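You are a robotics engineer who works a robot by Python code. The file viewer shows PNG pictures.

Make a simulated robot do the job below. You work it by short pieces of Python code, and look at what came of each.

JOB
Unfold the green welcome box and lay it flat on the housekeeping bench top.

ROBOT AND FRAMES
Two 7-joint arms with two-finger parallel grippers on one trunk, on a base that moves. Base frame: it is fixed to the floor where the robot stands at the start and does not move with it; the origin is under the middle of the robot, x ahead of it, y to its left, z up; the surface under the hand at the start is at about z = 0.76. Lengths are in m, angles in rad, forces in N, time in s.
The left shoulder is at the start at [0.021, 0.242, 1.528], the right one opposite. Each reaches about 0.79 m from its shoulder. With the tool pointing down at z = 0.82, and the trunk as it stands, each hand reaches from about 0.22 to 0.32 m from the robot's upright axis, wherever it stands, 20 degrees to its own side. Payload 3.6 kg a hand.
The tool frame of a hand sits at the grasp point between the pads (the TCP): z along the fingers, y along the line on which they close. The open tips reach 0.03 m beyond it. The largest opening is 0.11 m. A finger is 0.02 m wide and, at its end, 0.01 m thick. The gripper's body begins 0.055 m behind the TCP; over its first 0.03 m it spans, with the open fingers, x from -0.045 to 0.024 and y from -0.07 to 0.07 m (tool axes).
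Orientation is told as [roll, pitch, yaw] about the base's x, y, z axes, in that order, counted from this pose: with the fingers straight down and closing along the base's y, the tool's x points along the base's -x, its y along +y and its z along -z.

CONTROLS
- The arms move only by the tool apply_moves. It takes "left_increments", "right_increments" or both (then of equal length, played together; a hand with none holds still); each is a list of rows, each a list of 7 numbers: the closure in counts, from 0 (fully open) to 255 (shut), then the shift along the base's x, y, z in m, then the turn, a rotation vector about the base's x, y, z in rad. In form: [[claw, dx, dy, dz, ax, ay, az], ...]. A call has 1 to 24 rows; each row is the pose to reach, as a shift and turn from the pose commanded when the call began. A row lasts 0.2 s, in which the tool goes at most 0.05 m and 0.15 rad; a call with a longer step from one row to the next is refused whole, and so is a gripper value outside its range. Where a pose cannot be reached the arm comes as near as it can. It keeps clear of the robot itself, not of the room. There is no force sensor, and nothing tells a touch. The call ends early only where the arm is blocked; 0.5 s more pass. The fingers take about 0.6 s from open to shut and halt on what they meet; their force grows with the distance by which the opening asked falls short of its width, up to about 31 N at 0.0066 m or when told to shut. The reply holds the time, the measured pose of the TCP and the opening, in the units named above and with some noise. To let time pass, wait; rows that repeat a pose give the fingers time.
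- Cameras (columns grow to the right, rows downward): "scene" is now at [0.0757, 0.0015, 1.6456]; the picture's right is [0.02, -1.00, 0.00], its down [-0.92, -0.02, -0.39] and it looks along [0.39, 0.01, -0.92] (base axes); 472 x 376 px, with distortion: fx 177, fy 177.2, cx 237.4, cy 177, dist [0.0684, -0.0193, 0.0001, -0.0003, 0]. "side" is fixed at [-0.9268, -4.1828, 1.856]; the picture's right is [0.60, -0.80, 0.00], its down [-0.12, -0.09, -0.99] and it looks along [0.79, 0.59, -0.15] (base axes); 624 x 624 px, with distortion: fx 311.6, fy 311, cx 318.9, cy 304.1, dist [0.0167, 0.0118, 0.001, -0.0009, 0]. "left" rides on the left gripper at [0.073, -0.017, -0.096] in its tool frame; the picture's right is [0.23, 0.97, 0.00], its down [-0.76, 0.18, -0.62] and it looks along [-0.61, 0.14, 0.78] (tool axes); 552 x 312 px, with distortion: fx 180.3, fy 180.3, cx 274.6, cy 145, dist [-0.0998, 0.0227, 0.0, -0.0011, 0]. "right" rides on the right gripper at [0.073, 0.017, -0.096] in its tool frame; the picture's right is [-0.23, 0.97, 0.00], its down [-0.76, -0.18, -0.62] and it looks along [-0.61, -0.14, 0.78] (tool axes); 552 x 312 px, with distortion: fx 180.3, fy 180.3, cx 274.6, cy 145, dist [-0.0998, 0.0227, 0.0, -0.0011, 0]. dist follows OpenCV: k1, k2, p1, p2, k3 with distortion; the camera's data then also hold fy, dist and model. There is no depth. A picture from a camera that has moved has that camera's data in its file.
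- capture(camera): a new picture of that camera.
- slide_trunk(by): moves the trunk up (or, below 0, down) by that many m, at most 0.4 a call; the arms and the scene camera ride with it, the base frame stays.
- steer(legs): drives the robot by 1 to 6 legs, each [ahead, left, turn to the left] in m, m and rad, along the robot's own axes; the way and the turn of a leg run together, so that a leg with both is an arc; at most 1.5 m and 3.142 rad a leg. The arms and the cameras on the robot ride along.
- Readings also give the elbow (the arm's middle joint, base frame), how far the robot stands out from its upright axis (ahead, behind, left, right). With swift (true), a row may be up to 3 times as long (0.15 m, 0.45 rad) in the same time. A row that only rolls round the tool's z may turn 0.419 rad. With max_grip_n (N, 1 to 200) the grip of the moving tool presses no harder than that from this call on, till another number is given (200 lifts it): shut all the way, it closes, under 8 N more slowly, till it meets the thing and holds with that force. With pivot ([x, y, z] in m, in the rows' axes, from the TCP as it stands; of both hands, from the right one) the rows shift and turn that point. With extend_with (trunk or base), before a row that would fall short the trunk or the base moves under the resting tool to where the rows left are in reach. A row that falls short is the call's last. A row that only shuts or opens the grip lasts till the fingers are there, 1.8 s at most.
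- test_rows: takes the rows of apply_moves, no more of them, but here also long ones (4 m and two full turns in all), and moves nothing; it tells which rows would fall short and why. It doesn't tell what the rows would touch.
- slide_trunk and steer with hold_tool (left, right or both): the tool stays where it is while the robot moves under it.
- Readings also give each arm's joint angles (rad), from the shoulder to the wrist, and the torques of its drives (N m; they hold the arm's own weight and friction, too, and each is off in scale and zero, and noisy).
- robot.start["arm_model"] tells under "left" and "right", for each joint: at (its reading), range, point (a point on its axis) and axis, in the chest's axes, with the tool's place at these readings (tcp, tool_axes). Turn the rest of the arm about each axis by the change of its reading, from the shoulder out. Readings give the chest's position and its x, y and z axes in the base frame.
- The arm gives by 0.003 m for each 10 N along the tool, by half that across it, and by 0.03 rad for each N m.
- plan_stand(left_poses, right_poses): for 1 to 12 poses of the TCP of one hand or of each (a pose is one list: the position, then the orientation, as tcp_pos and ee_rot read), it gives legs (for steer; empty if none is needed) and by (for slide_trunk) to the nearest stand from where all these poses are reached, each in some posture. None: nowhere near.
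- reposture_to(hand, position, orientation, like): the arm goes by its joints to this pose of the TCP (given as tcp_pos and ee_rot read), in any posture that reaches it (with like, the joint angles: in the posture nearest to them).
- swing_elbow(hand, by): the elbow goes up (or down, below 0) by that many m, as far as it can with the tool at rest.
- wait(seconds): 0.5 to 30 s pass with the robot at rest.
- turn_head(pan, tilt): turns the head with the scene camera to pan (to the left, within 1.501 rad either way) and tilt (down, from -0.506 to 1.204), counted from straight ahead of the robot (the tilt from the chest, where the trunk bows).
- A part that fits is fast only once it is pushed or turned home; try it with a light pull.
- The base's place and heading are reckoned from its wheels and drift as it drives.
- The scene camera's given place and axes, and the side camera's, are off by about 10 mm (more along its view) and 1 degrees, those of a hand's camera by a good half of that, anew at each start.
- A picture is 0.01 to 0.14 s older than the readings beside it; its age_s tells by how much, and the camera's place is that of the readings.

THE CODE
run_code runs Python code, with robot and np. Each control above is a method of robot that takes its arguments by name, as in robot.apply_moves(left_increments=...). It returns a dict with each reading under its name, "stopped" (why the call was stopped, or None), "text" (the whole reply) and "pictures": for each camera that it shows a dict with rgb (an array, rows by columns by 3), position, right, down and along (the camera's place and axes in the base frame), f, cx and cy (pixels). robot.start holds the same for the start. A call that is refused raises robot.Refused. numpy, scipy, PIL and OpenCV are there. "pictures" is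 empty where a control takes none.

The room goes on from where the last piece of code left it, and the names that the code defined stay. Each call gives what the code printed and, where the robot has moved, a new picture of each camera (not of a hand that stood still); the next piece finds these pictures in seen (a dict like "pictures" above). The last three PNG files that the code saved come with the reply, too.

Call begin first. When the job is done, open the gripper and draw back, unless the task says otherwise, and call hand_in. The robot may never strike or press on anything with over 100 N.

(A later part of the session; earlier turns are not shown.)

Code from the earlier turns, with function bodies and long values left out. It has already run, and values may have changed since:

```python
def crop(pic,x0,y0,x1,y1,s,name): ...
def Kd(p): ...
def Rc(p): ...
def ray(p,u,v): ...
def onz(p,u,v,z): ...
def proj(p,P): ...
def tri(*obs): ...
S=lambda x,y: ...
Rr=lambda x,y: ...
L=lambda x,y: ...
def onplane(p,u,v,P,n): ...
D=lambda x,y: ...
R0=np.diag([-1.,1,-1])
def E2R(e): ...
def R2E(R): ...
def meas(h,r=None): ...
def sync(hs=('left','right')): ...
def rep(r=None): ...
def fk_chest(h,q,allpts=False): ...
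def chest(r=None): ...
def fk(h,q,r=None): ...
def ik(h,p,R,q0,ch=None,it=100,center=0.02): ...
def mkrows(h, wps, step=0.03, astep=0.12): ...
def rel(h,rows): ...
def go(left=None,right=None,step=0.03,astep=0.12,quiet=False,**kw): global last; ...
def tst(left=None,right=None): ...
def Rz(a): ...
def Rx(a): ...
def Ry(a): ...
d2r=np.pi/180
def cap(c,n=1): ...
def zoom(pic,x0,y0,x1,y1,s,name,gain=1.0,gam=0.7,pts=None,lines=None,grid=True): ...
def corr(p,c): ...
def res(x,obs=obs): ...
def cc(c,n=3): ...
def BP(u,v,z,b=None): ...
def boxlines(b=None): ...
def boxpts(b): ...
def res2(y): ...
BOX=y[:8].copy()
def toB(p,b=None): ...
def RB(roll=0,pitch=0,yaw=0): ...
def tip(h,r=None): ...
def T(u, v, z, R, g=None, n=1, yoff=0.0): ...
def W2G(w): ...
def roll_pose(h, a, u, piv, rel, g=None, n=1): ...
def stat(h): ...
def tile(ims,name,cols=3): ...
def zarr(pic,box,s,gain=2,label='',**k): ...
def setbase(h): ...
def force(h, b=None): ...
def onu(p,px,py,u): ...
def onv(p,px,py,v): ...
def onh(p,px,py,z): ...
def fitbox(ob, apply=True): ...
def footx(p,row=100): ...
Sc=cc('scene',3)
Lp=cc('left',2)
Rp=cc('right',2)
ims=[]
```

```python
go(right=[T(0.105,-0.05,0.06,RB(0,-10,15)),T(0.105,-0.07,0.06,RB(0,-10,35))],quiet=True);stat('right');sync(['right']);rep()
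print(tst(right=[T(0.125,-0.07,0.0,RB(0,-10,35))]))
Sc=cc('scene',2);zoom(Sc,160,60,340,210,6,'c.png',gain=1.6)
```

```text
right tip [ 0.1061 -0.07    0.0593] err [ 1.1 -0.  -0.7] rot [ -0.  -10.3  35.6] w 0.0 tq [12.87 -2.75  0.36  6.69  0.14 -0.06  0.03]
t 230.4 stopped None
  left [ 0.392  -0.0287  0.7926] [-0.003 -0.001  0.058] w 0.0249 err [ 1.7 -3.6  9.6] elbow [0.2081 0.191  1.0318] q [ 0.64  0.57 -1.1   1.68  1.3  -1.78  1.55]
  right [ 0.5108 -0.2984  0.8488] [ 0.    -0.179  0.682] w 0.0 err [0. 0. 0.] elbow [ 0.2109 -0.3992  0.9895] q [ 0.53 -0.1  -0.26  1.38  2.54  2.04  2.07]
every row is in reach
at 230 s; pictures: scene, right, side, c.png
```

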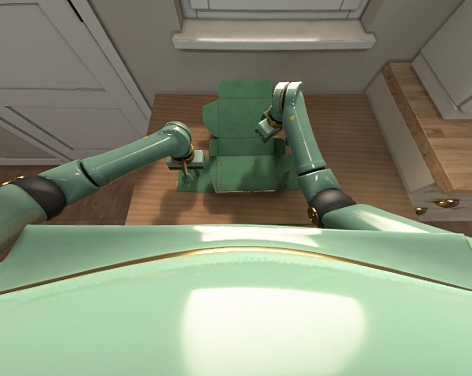

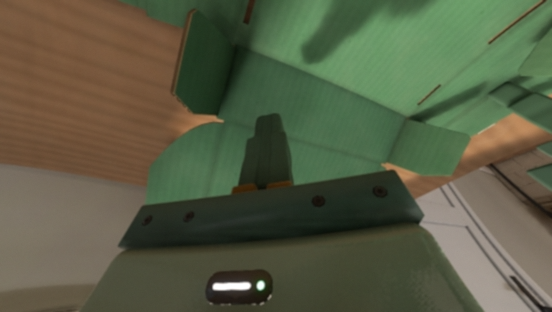

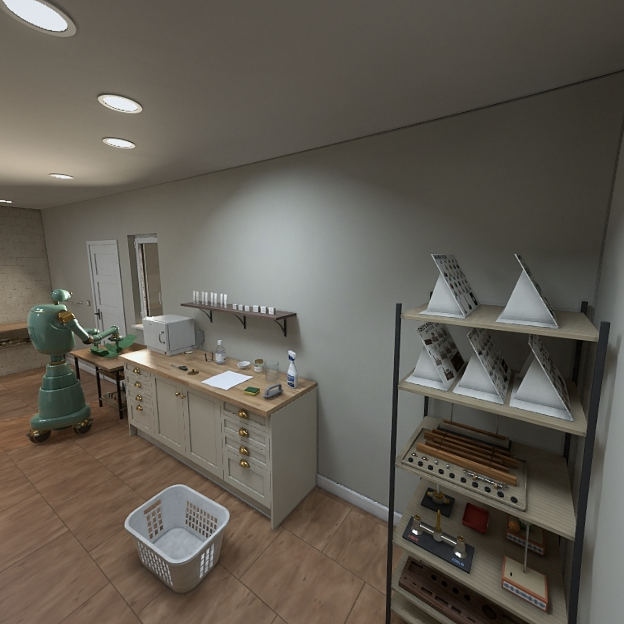

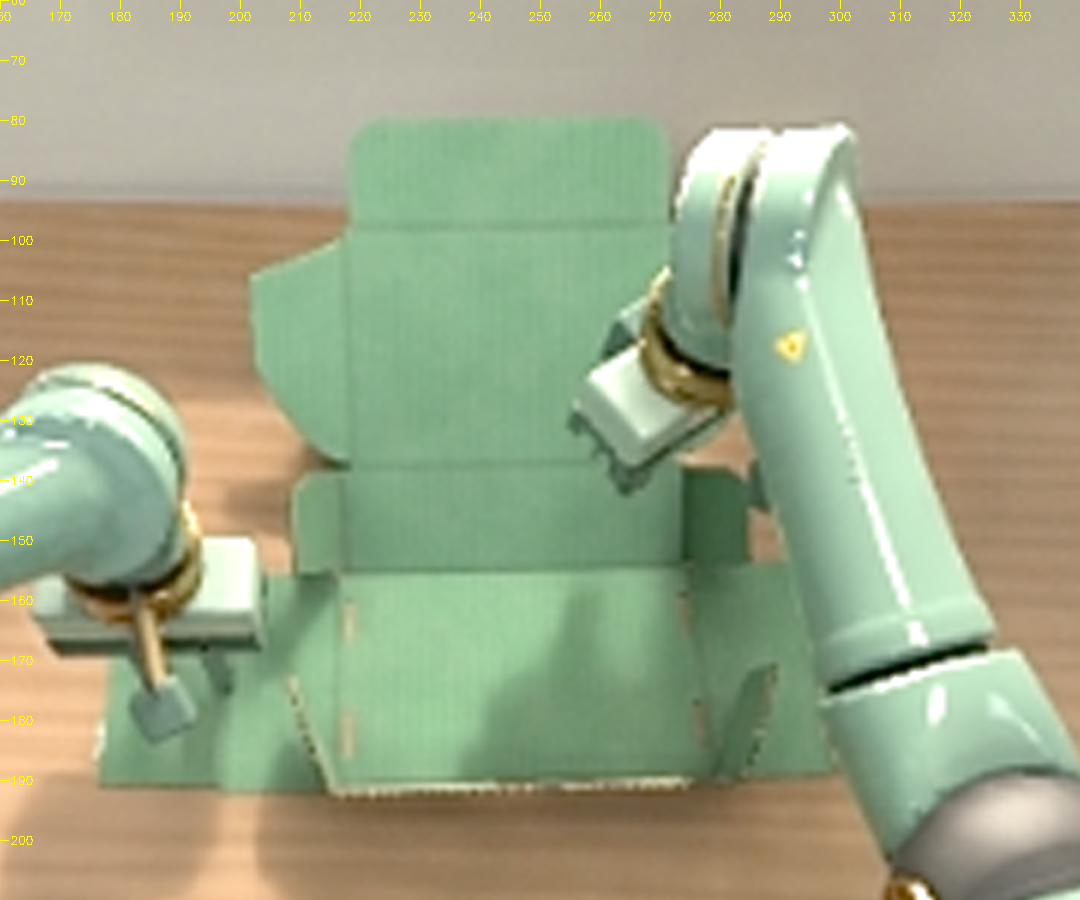

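```python
def press(h,u,v,R,depth=0.010,hold=2,g=None,z0=0.009,lift=0.03):
    s=1 if h=='left' else -1
    if not go(**{h:[T(u,v,z0,R,g,2),(None,None,None,1)]},step=0.02,quiet=True):return
    setbase(h)
    go(**{h:[T(u-0.002,v+0.001*s,0.003-depth,R,None,3)]},quiet=True);print('press',h,tip(h),force(h))
    if hold:globals()['last']=robot.wait(seconds=hold)
    if lift:go(**{h:[T(u,v,0.008,R,None,2),T(u,v,lift,R)]},step=0.015,quiet=True)
Rb=RB(0,-10,35)
go(right=[T(0.122,-0.07,0.025,Rb,None,2)],quiet=True)
press('right',0.125,-0.07,Rb,0.005,1,lift=0.015)
Rc_=cc('right',2);zoom(Rc_,0,0,552,220,2,'a.png',gain=1.6)
go(right=[T(0.11,-0.085,0.03,RB(0,-5,20)),T(0.108,-0.115,0.035,RB(0,-5,20)),T(0.108,-0.14,0.028,RB(0,-5,20)),T(0.108,-0.155,0.012,RB(0,-5,20))],step=0.012,quiet=True)
press('right',0.108,-0.157,RB(0,-5,20),0.004,1,lift=0.04)
go(right=[T(0.09,-0.13,0.09,RB(0,-5,20))],quiet=True)
Rc_=cc('right',2);zoom(Rc_,0,0,552,220,2,'b.png',gain=1.6)
Sc=cc('scene',2);zoom(Sc,160,60,340,210,6,'c.png',gain=1.6)
```

```text
press right [ 0.1235 -0.0696  0.0046] [ -1.6452  -2.1155 -14.0386]
press right [ 0.1054 -0.1565  0.0043] [  1.8892   1.2032 -10.2959]
at 242 s; pictures: scene, right, side, a.png, b.png, c.png
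```

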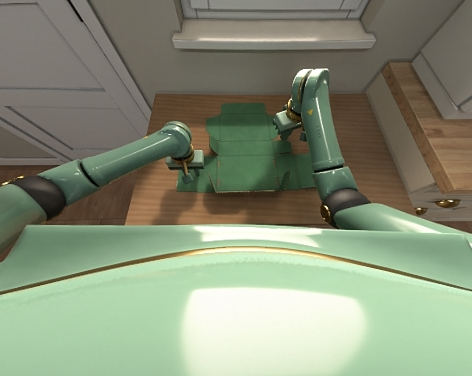

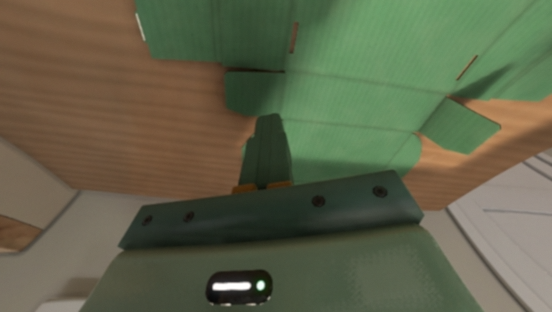

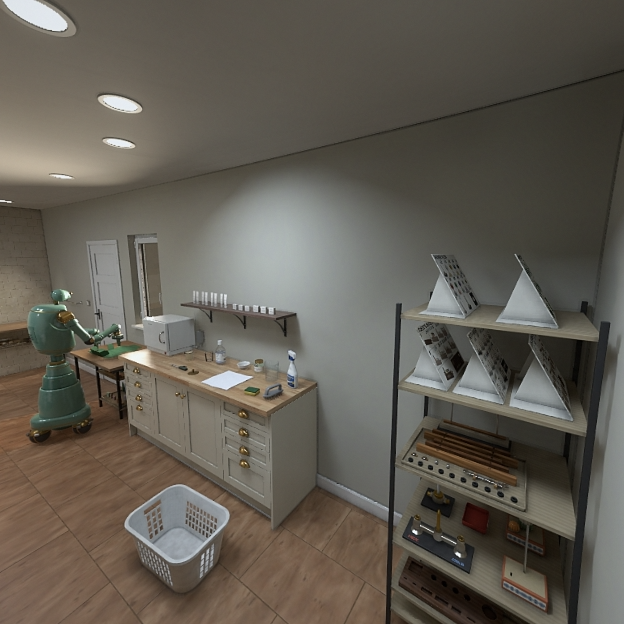

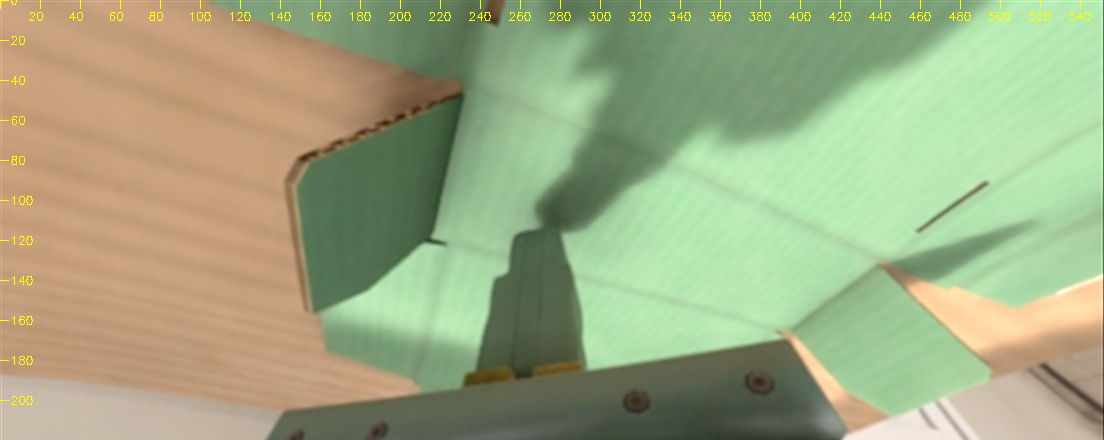

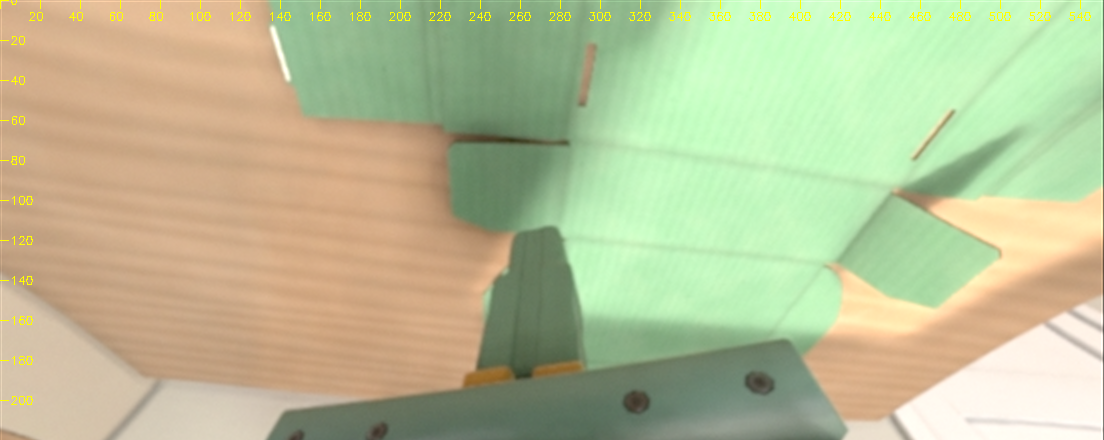

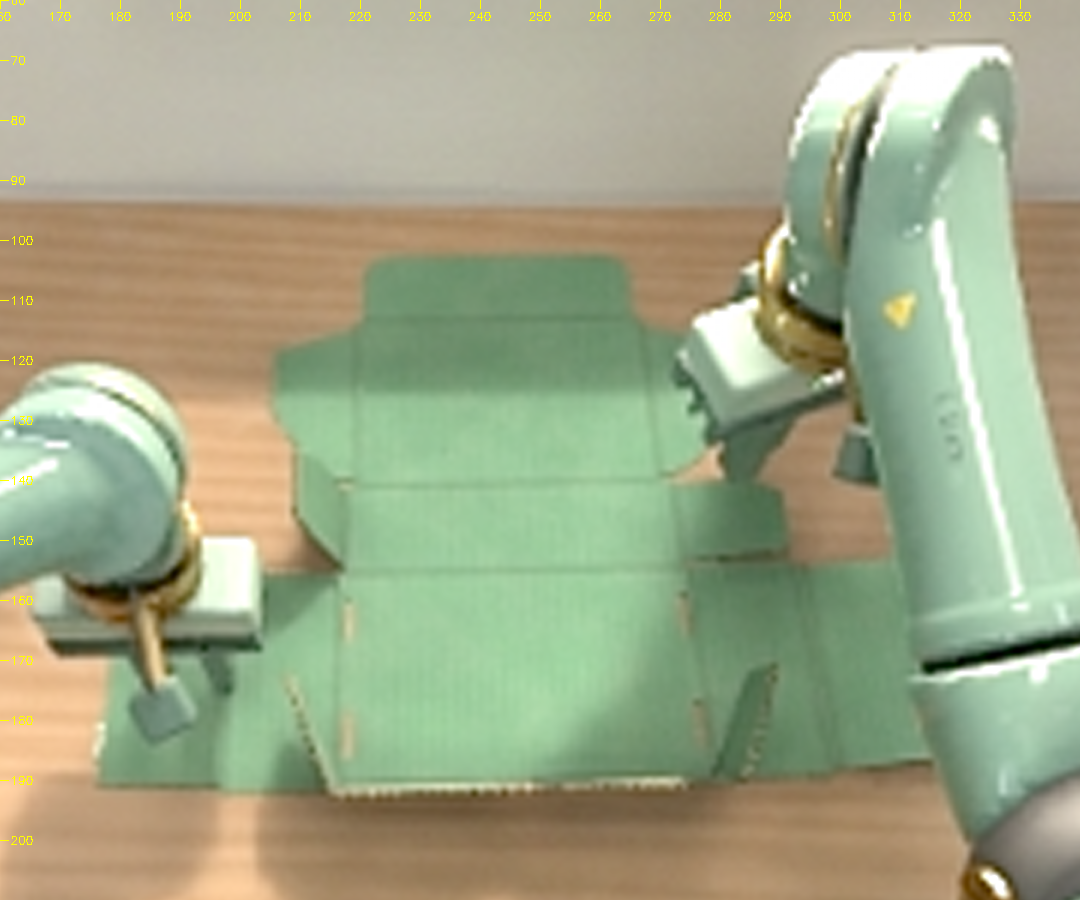

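```python
A=cc('right',3)
go(right=[T(0.108,-0.128,0.04,RB(),W2G(0.02))],quiet=True)
press('right',0.108,-0.128,RB(),0.010,2,lift=0.04)
go(right=[T(0.09,-0.13,0.09,RB(0,-5,20),255),(None,None,None,1)],quiet=True)
B_=cc('right',3)
tile([zarr(A,(130,0,320,130),5,1.6,'before'),zarr(B_,(130,0,320,130),5,1.6,'after')],'a.png',1)
for yaw,pit in((60,0),(90,0),(60,15),(0,15)):
    print(yaw,pit,tst(right=[T(0,-0.07,0.12,RB(0,0,yaw)),T(-0.06,-0.06,0.055,RB(0,pit,yaw) if yaw==0 else Rz(BOX[2])@Ry(pit*d2r)@Rz(yaw*d2r)@R0),T(-0.125,-0.06,0.0,Rz(BOX[2])@Ry(pit*d2r)@Rz(yaw*d2r)@R0)]))
```

```text
press right [ 0.1068 -0.1275  0.0028] [  4.5472   1.132  -24.4193]
60 0 every row is in reach
90 0 every row is in reach
60 15 every row is in reach
0 15 every row is in reach
at 249 s; pictures: scene, side, a.png
```

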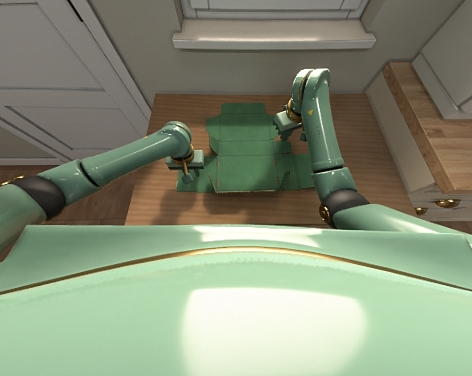

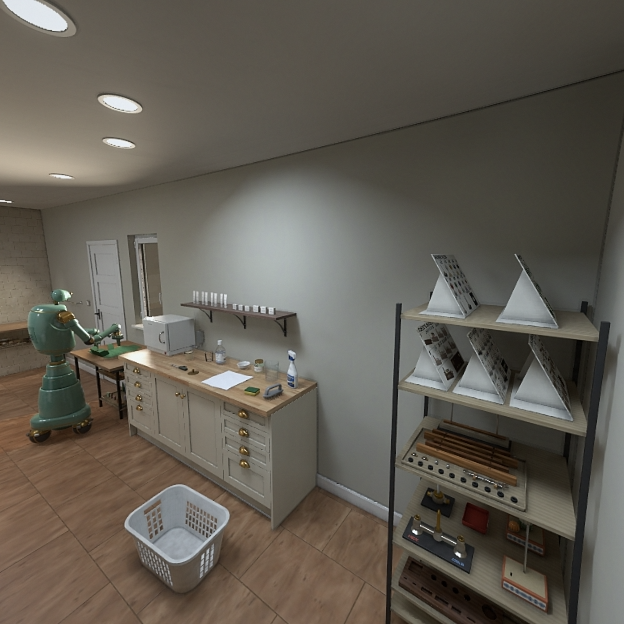

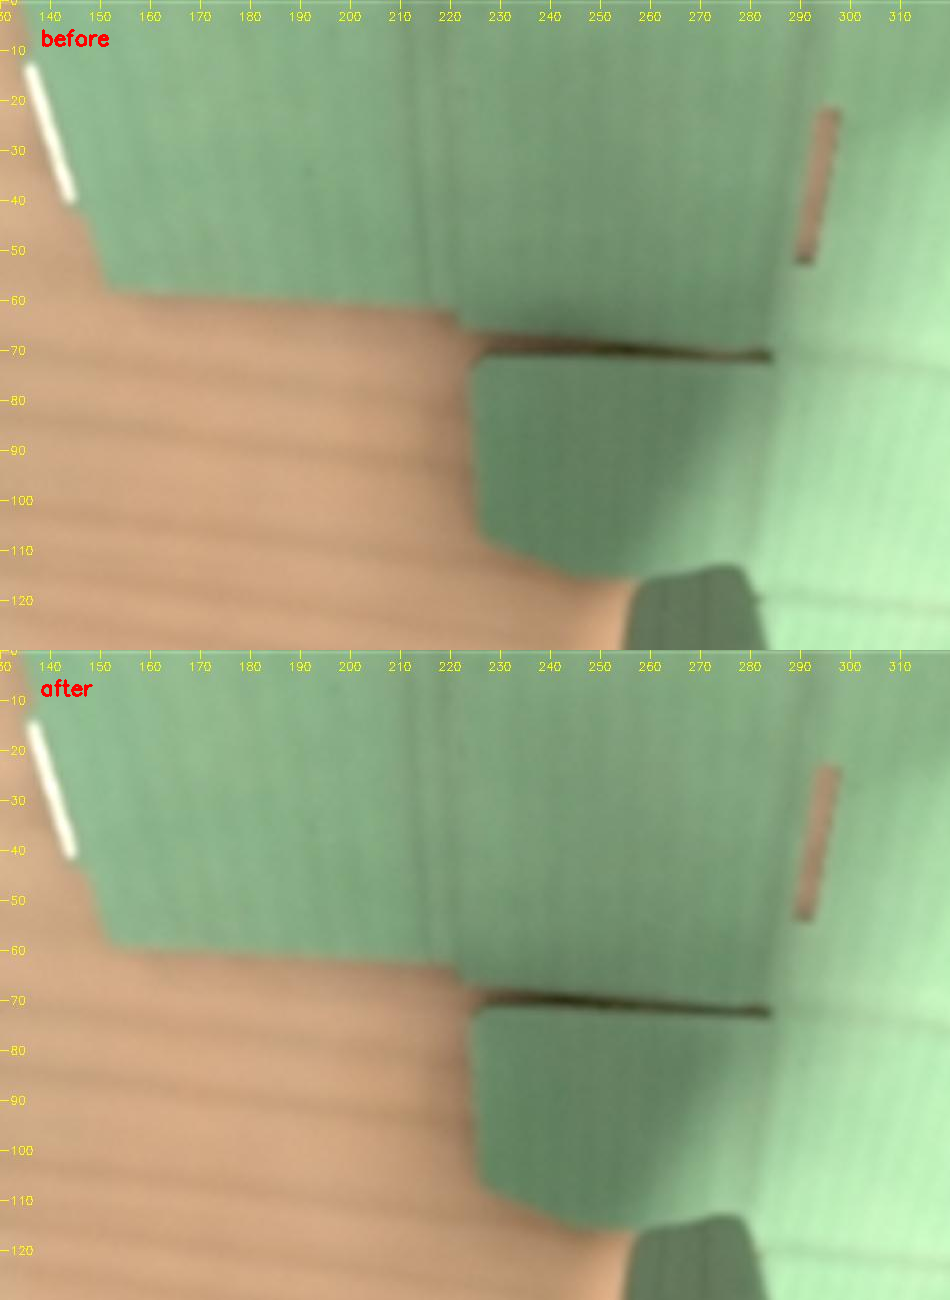

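```python
Rf=Rz(BOX[2])@Ry(10*d2r)@Rz(70*d2r)@R0
go(right=[T(0.03,-0.07,0.11,RB(0,0,45)),T(-0.045,-0.04,0.10,Rf),T(-0.062,-0.04,0.05,Rf)],quiet=True);setbase('right')
for u,z in ((-0.088,0.047),(-0.105,0.037),(-0.117,0.022),(-0.122,0.010)):
    ok=go(right=[T(u,-0.04,z,Rf,None,3)],quiet=True);print(tip('right'),force('right'))
    if not ok:break
if ok:
    press('right',-0.122,-0.04,Rf,0.004,1,lift=0.03)
    Rc_=cc('right',2);zoom(Rc_,0,0,552,220,2,'a.png',gain=1.6)
Sc=cc('scene',2);zoom(Sc,160,90,340,230,6,'c.png',gain=1.6)
rep()
```

```text
[-0.0896 -0.0383  0.0473] [-0.0324  1.3354 -4.7791]
[-0.1048 -0.0393  0.0371] [-2.9007  0.4427 -2.8213]
[-0.116  -0.0391  0.0215] [-2.9313  0.3431 -4.2059]
[-0.1226 -0.0381  0.0097] [-2.6275  2.3498 -8.6852]
press right [-0.1248 -0.0385  0.0041] [ -2.452   -1.6525 -11.1522]
t 259.6 stopped None
  left [ 0.3921 -0.0289  0.7926] [-0.003 -0.002  0.056] w 0.0249 err [ 1.8 -3.8  9.6] elbow [0.2107 0.1927 1.0283] q [ 0.64  0.57 -1.1   1.68  1.3  -1.78  1.56]
  right [ 0.2887 -0.2769  0.8193] [0.158 0.065 1.279] w 0.0 err [-1.9  1.6 -0.2] elbow [ 0.1224 -0.4759  0.9543] q [ 0.25  0.19 -0.76  1.87  2.46  2.6   1.67]
at 260 s; pictures: scene, right, side, a.png, c.png
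```

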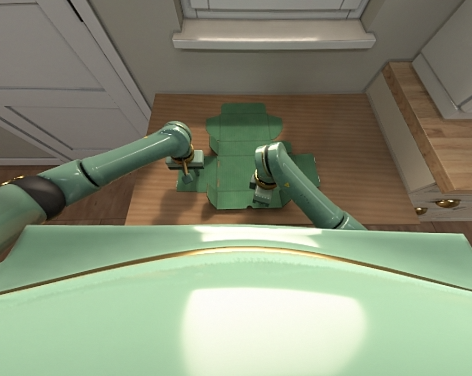

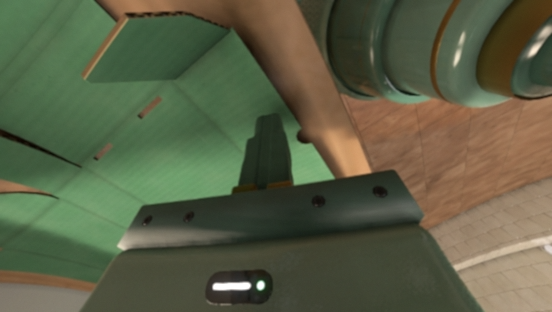

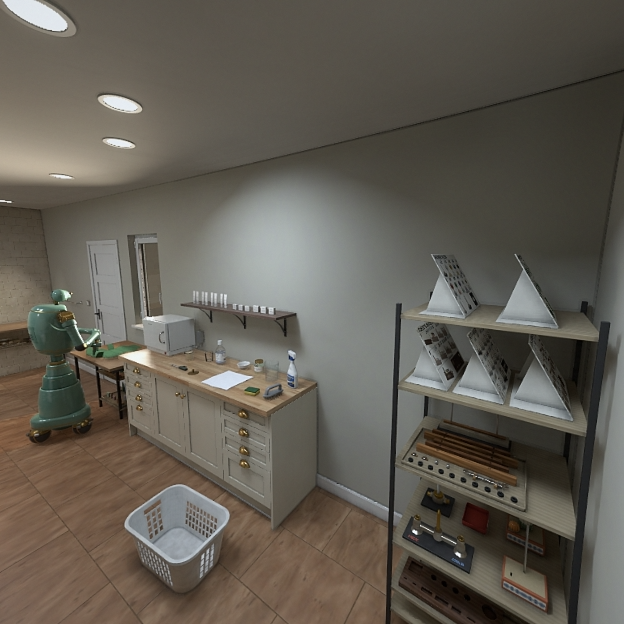

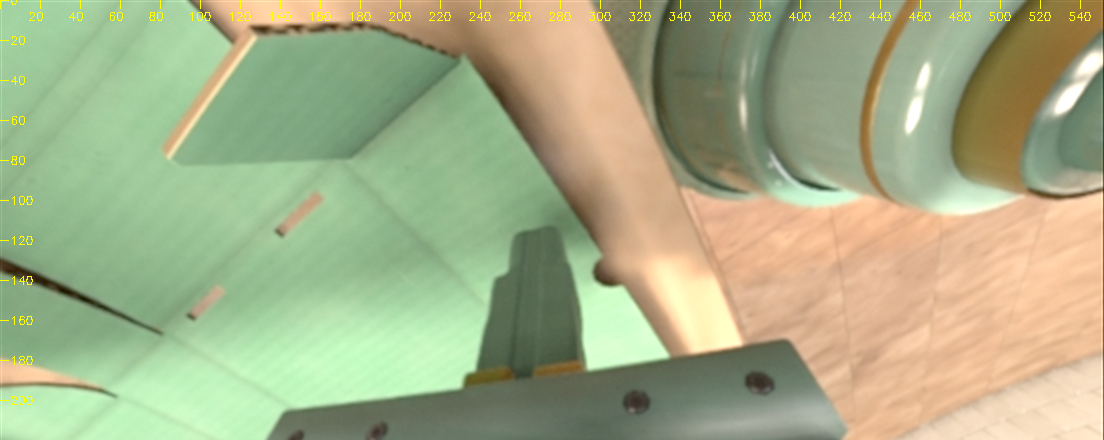

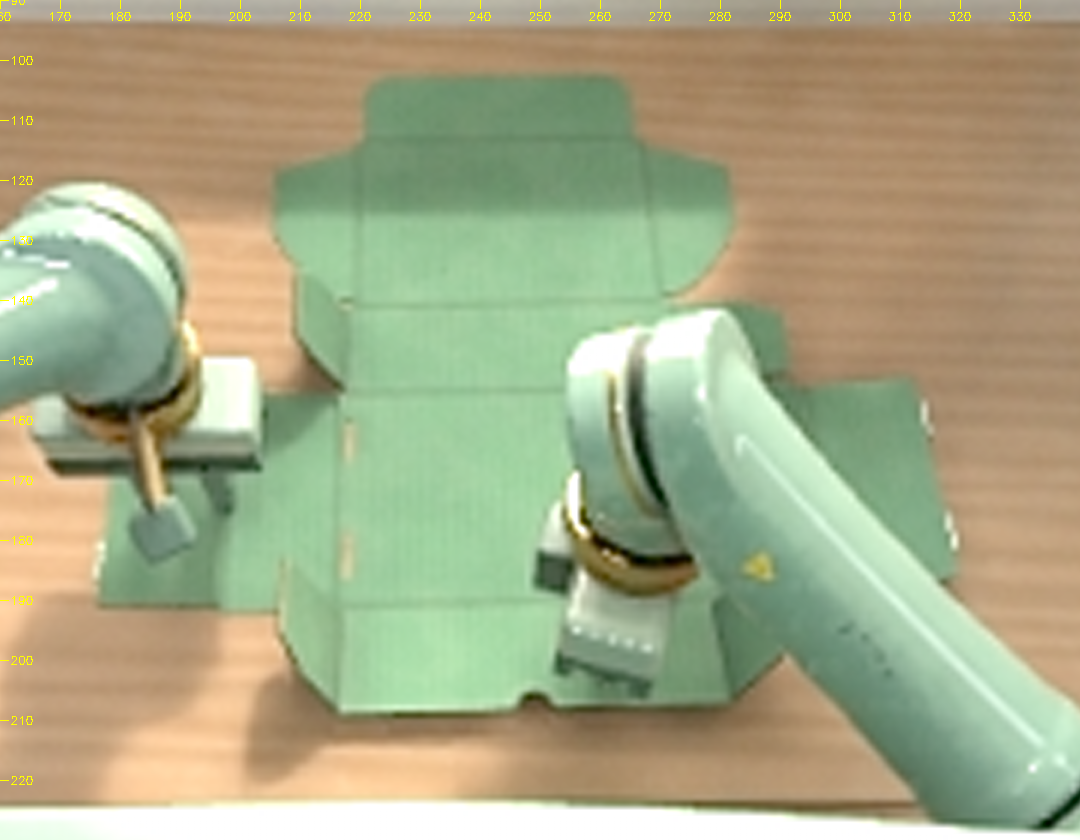

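```python
Rv=RB(0,0,70)
go(right=[T(-0.105,-0.085,0.042,Rv),T(-0.105,-0.115,0.042,Rv),T(-0.105,-0.14,0.032,Rv),T(-0.105,-0.155,0.014,Rv)],step=0.012,quiet=True)
press('right',-0.106,-0.157,Rv,0.004,1,lift=0.025)
go(right=[T(-0.106,-0.115,0.025,Rv)],quiet=True)
press('right',-0.106,-0.115,Rv,0.010,2,lift=0.04)
go(right=[T(-0.05,-0.13,0.05,RB(0,0,35)),T(0,-0.13,0.04,RB(),W2G(0.02))],quiet=True)
press('right',0,-0.130,RB(),0.010,0,lift=0)
go(left=[T(0,0.205,0.012,RB(),None,3),T(0,0.2,0.10,RB(),255),T(-0.02,0.10,0.11,RB(0,0,-30))],quiet=True)
Lc=cc('left',2);zoom(Lc,0,0,552,220,2,'a.png',gain=1.4)
Sc=cc('scene',2);zoom(Sc,160,90,340,230,6,'c.png',gain=1.6)
```

```text
press right [-0.1077 -0.157   0.0021] [ -1.8599   1.287  -10.7866]
press right [-0.1074 -0.1146  0.0027] [ -0.1624   1.6745 -28.1173]
press right [-0.0026 -0.1301  0.0031] [  0.1672  -0.9251 -24.6518]
at 280 s; pictures: scene, right, left, side, a.png, c.png
```

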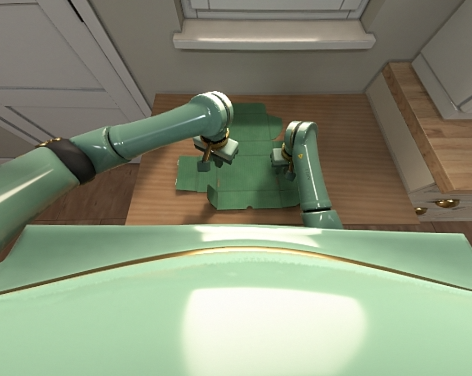

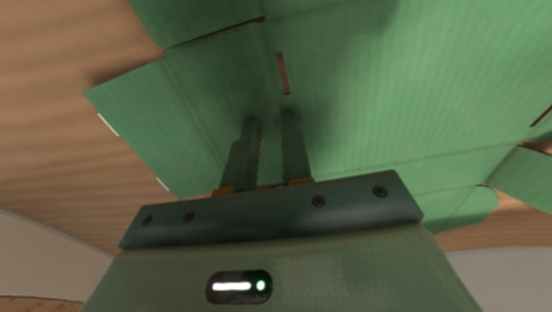

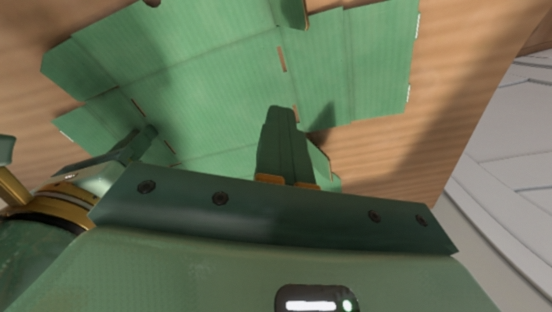

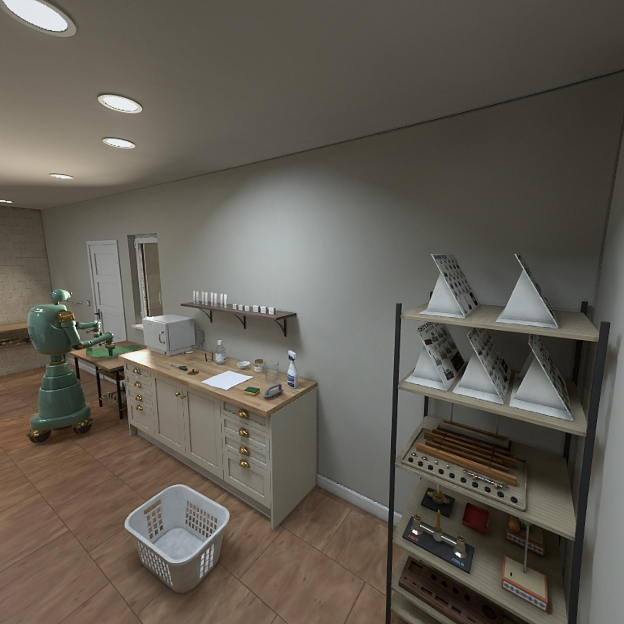

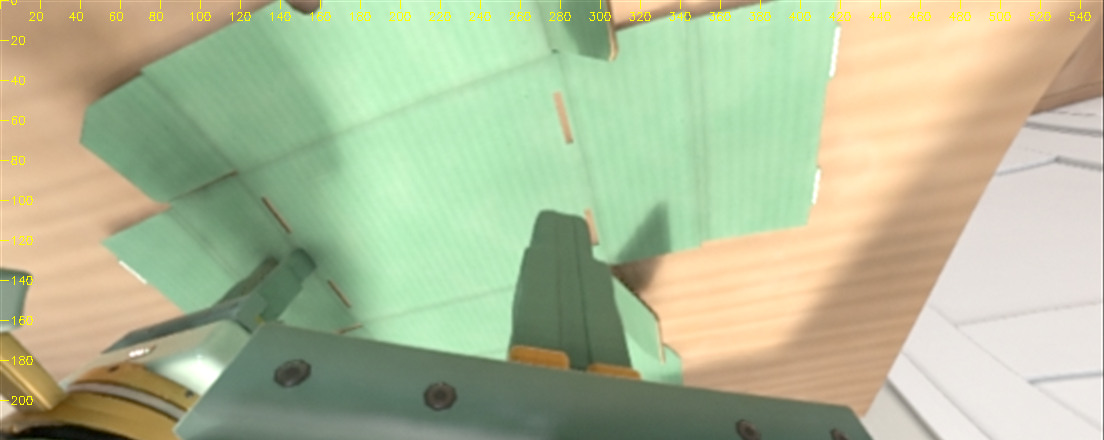

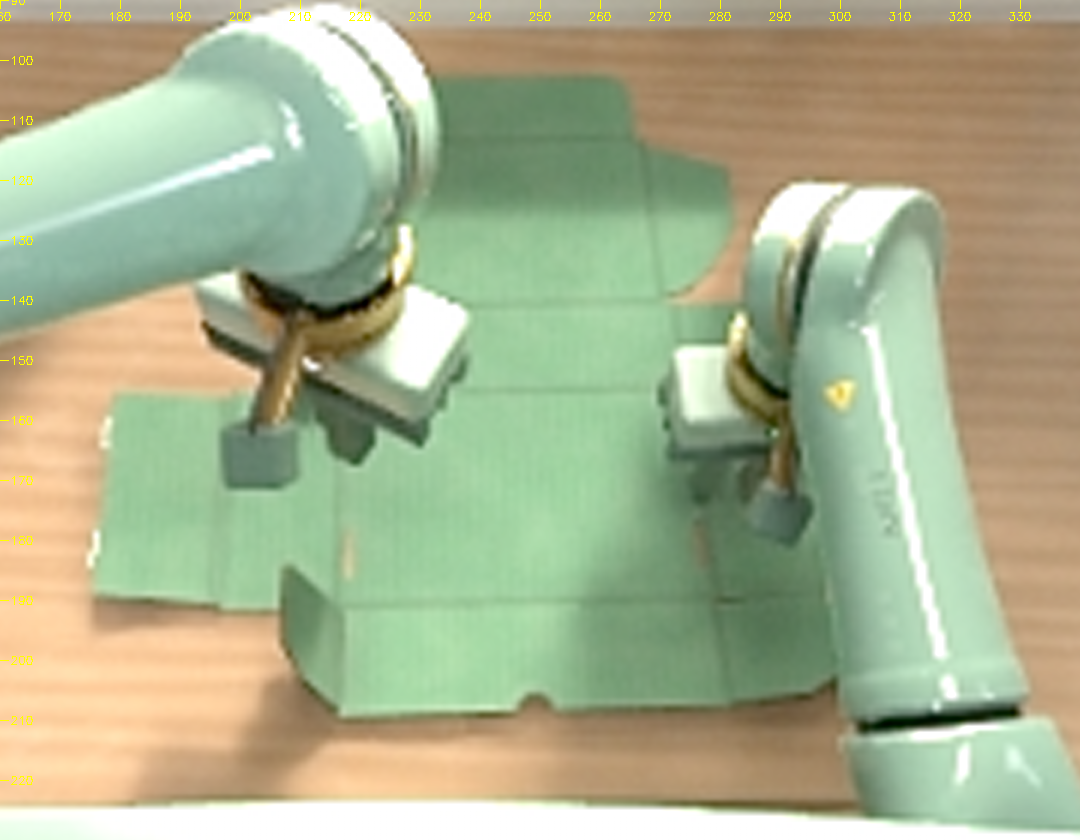

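```python
Rv=RB(0,0,-70)
go(left=[T(-0.10,0.075,0.10,Rv),T(-0.105,0.085,0.042,Rv)],quiet=True)
go(left=[T(-0.105,0.115,0.042,Rv),T(-0.105,0.14,0.032,Rv),T(-0.105,0.155,0.014,Rv)],step=0.012,quiet=True)
press('left',-0.106,0.158,Rv,0.004,1,lift=0.025)
go(left=[T(-0.106,0.116,0.025,Rv)],quiet=True)
press('left',-0.106,0.116,Rv,0.010,2,lift=0.04)
Rw=RB(0,-5,-20)
go(left=[T(0.0,0.08,0.06,RB(0,0,-40)),T(0.108,0.08,0.04,Rw)],quiet=True)
go(left=[T(0.108,0.115,0.035,Rw),T(0.108,0.14,0.028,Rw),T(0.108,0.155,0.012,Rw)],step=0.012,quiet=True)
press('left',0.108,0.158,Rw,0.004,1,lift=0.025)
go(left=[T(0.108,0.116,0.025,RB())],quiet=True)
press('left',0.108,0.116,RB(),0.010,2,lift=0.04)
go(left=[T(0.0,0.116,0.04,RB())],quiet=True)
press('left',0.0,0.118,RB(),0.010,2,lift=0.04)
go(left=[T(0.0,0.30,0.10,RB())],right=[T(0,-0.13,0.012,RB(),None,3),T(0,-0.14,0.06,RB()),T(0.0,-0.30,0.10,RB())],quiet=True)
Lc=cc('left',2);zoom(Lc,0,0,330,220,3,'a.png',gain=1.4)
Rc_=cc('right',2);zoom(Rc_,222,0,552,220,3,'b.png',gain=1.4)
Sc=cc('scene',3);zoom(Sc,160,90,340,230,6,'c.png',gain=1.6)
```

```text
press left [-0.1092  0.157   0.0033] [ -0.2717  -1.7584 -12.4717]
press left [-0.107   0.1145  0.0029] [ -0.4674  -2.1369 -28.9895]
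press left [0.1079 0.1559 0.0029] [  1.2987  -1.6017 -11.0959]
press left [0.1076 0.1149 0.0027] [  1.0776  -1.8778 -23.1121]
press left [-0.0012  0.1171  0.0034] [  1.8163  -2.9643 -24.1809]
at 319 s; pictures: scene, right, left, side, a.png, b.png, c.png
```

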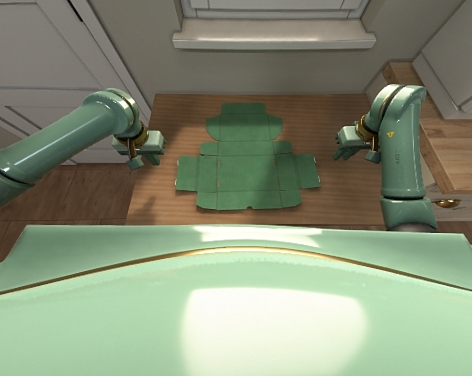

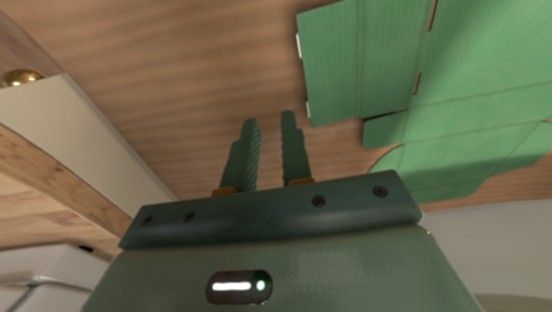

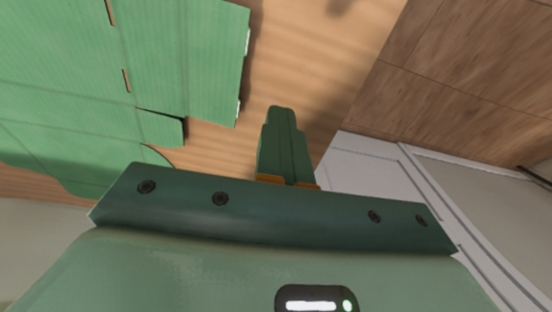

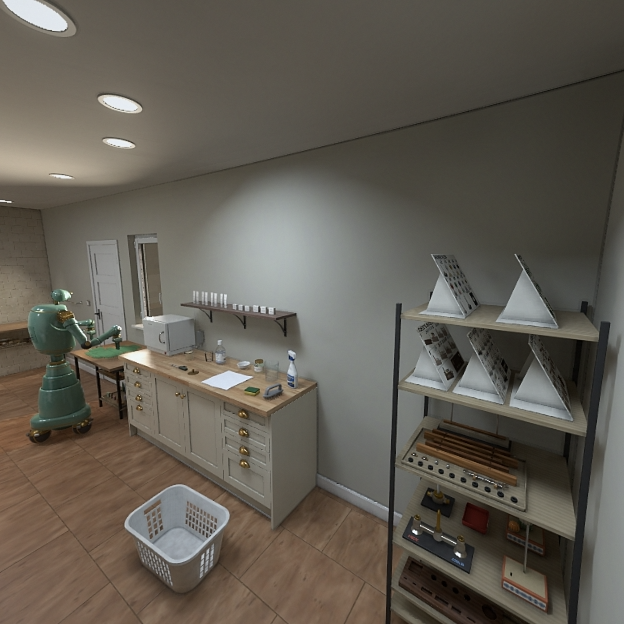

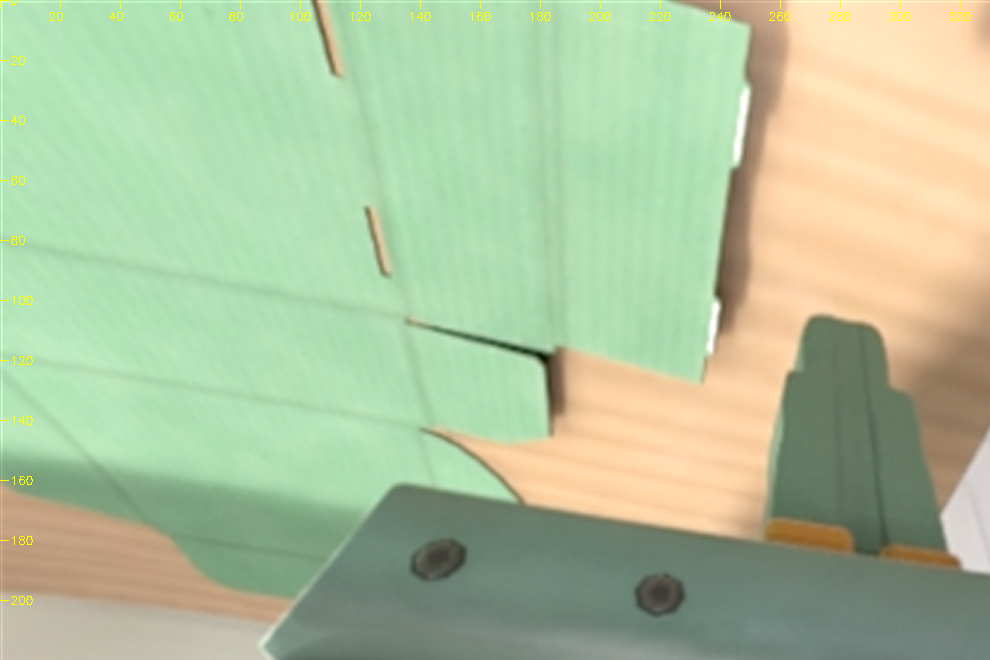

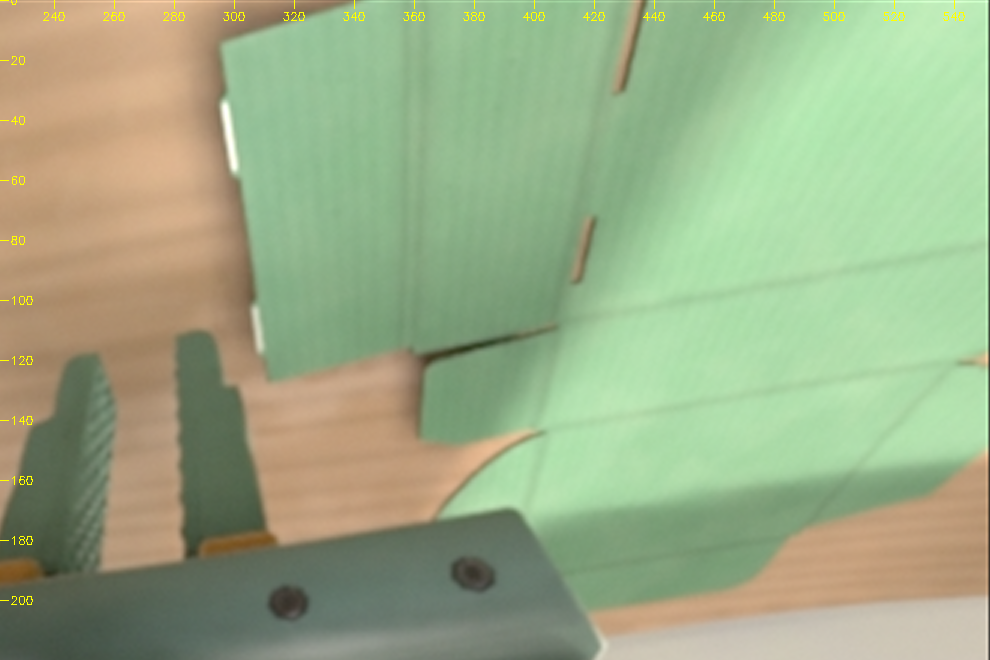

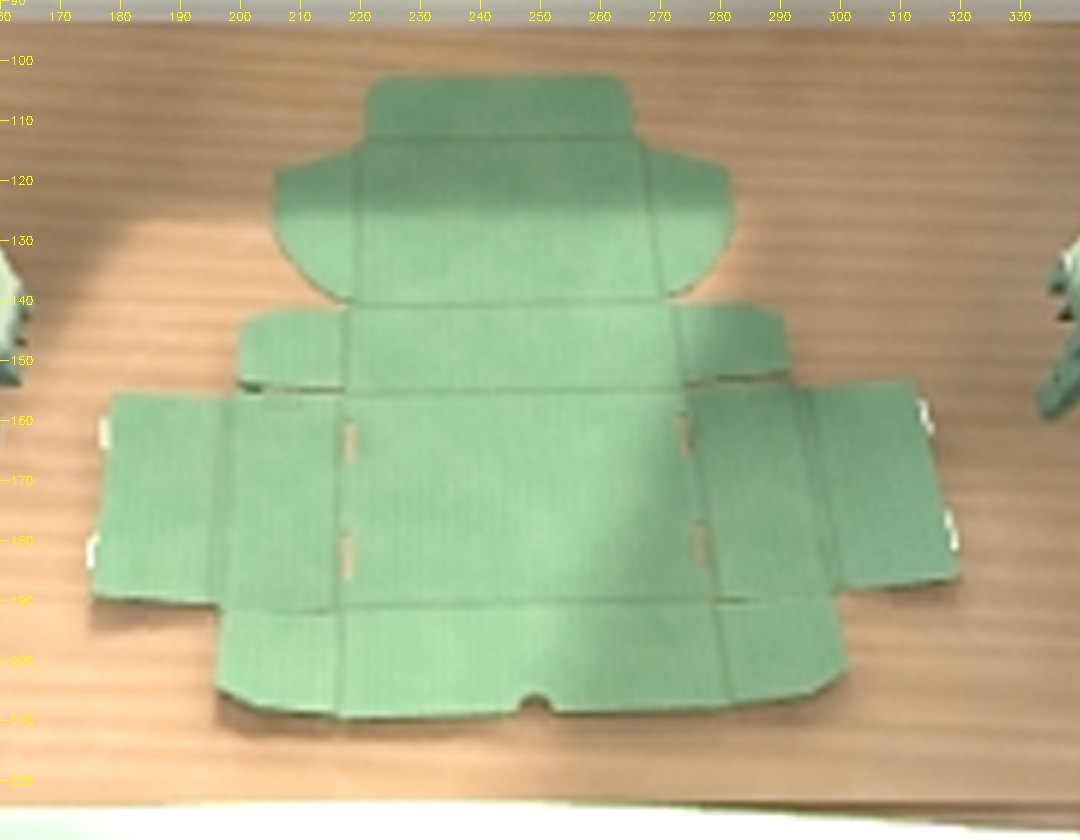

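```python
def RS(h,tilt):
    s=1 if h=='left' else -1
    return Rz(BOX[2])@Rx(-s*tilt*d2r)@Rz(-s*np.pi/2)@R0
def survey():
    out={}
    go(left=[T(-0.01,0.21,0.11,RS('left',0),0)],right=[T(-0.01,-0.21,0.11,RS('right',0),0)],quiet=True)
    out['Lh']=cc('left',3);out['Rh']=cc('right',3)
    ok=go(left=[T(-0.01,0.27,0.09,RS('left',38))],right=[T(-0.01,-0.27,0.09,RS('right',38))],quiet=True)
    out['Ll']=cc('left',3);out['Rl']=cc('right',3)
    return out
print(tst(left=[T(-0.01,0.21,0.11,RS('left',0)),T(-0.01,0.27,0.09,RS('left',38))],right=[T(-0.01,-0.21,0.11,RS('right',0)),T(-0.01,-0.27,0.09,RS('right',38))]))
SV=survey();rep()
tile([zarr(SV['Lh'],(100,0,450,200),3,1.3,'Lh'),zarr(SV['Ll'],(100,0,450,200),3,1.3,'Ll')],'a.png',1)
tile([zarr(SV['Rh'],(100,0,450,200),3,1.3,'Rh'),zarr(SV['Rl'],(100,0,450,200),3,1.3,'Rl')],'b.png',1)
```

```text
every row is in reach
t 324.2 stopped None
  left [0.3768 0.0546 0.8743] [ 0.004 -0.661 -1.514] w 0.1095 err [-0.6 -1.2  0.7] elbow [0.0981 0.2698 1.0439] q [ 0.17  0.84 -0.35  1.83  1.86 -1.52 -0.74]
  right [ 0.411  -0.5182  0.8741] [-0.001 -0.666  1.628] w 0.1098 err [-1.3  1.9  0.5] elbow [ 0.146  -0.5376  0.9763] q [0.32 0.29 0.32 1.52 2.88 2.7  0.28]
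at 324 s; pictures: scene, right, left, side, a.png, b.png
```

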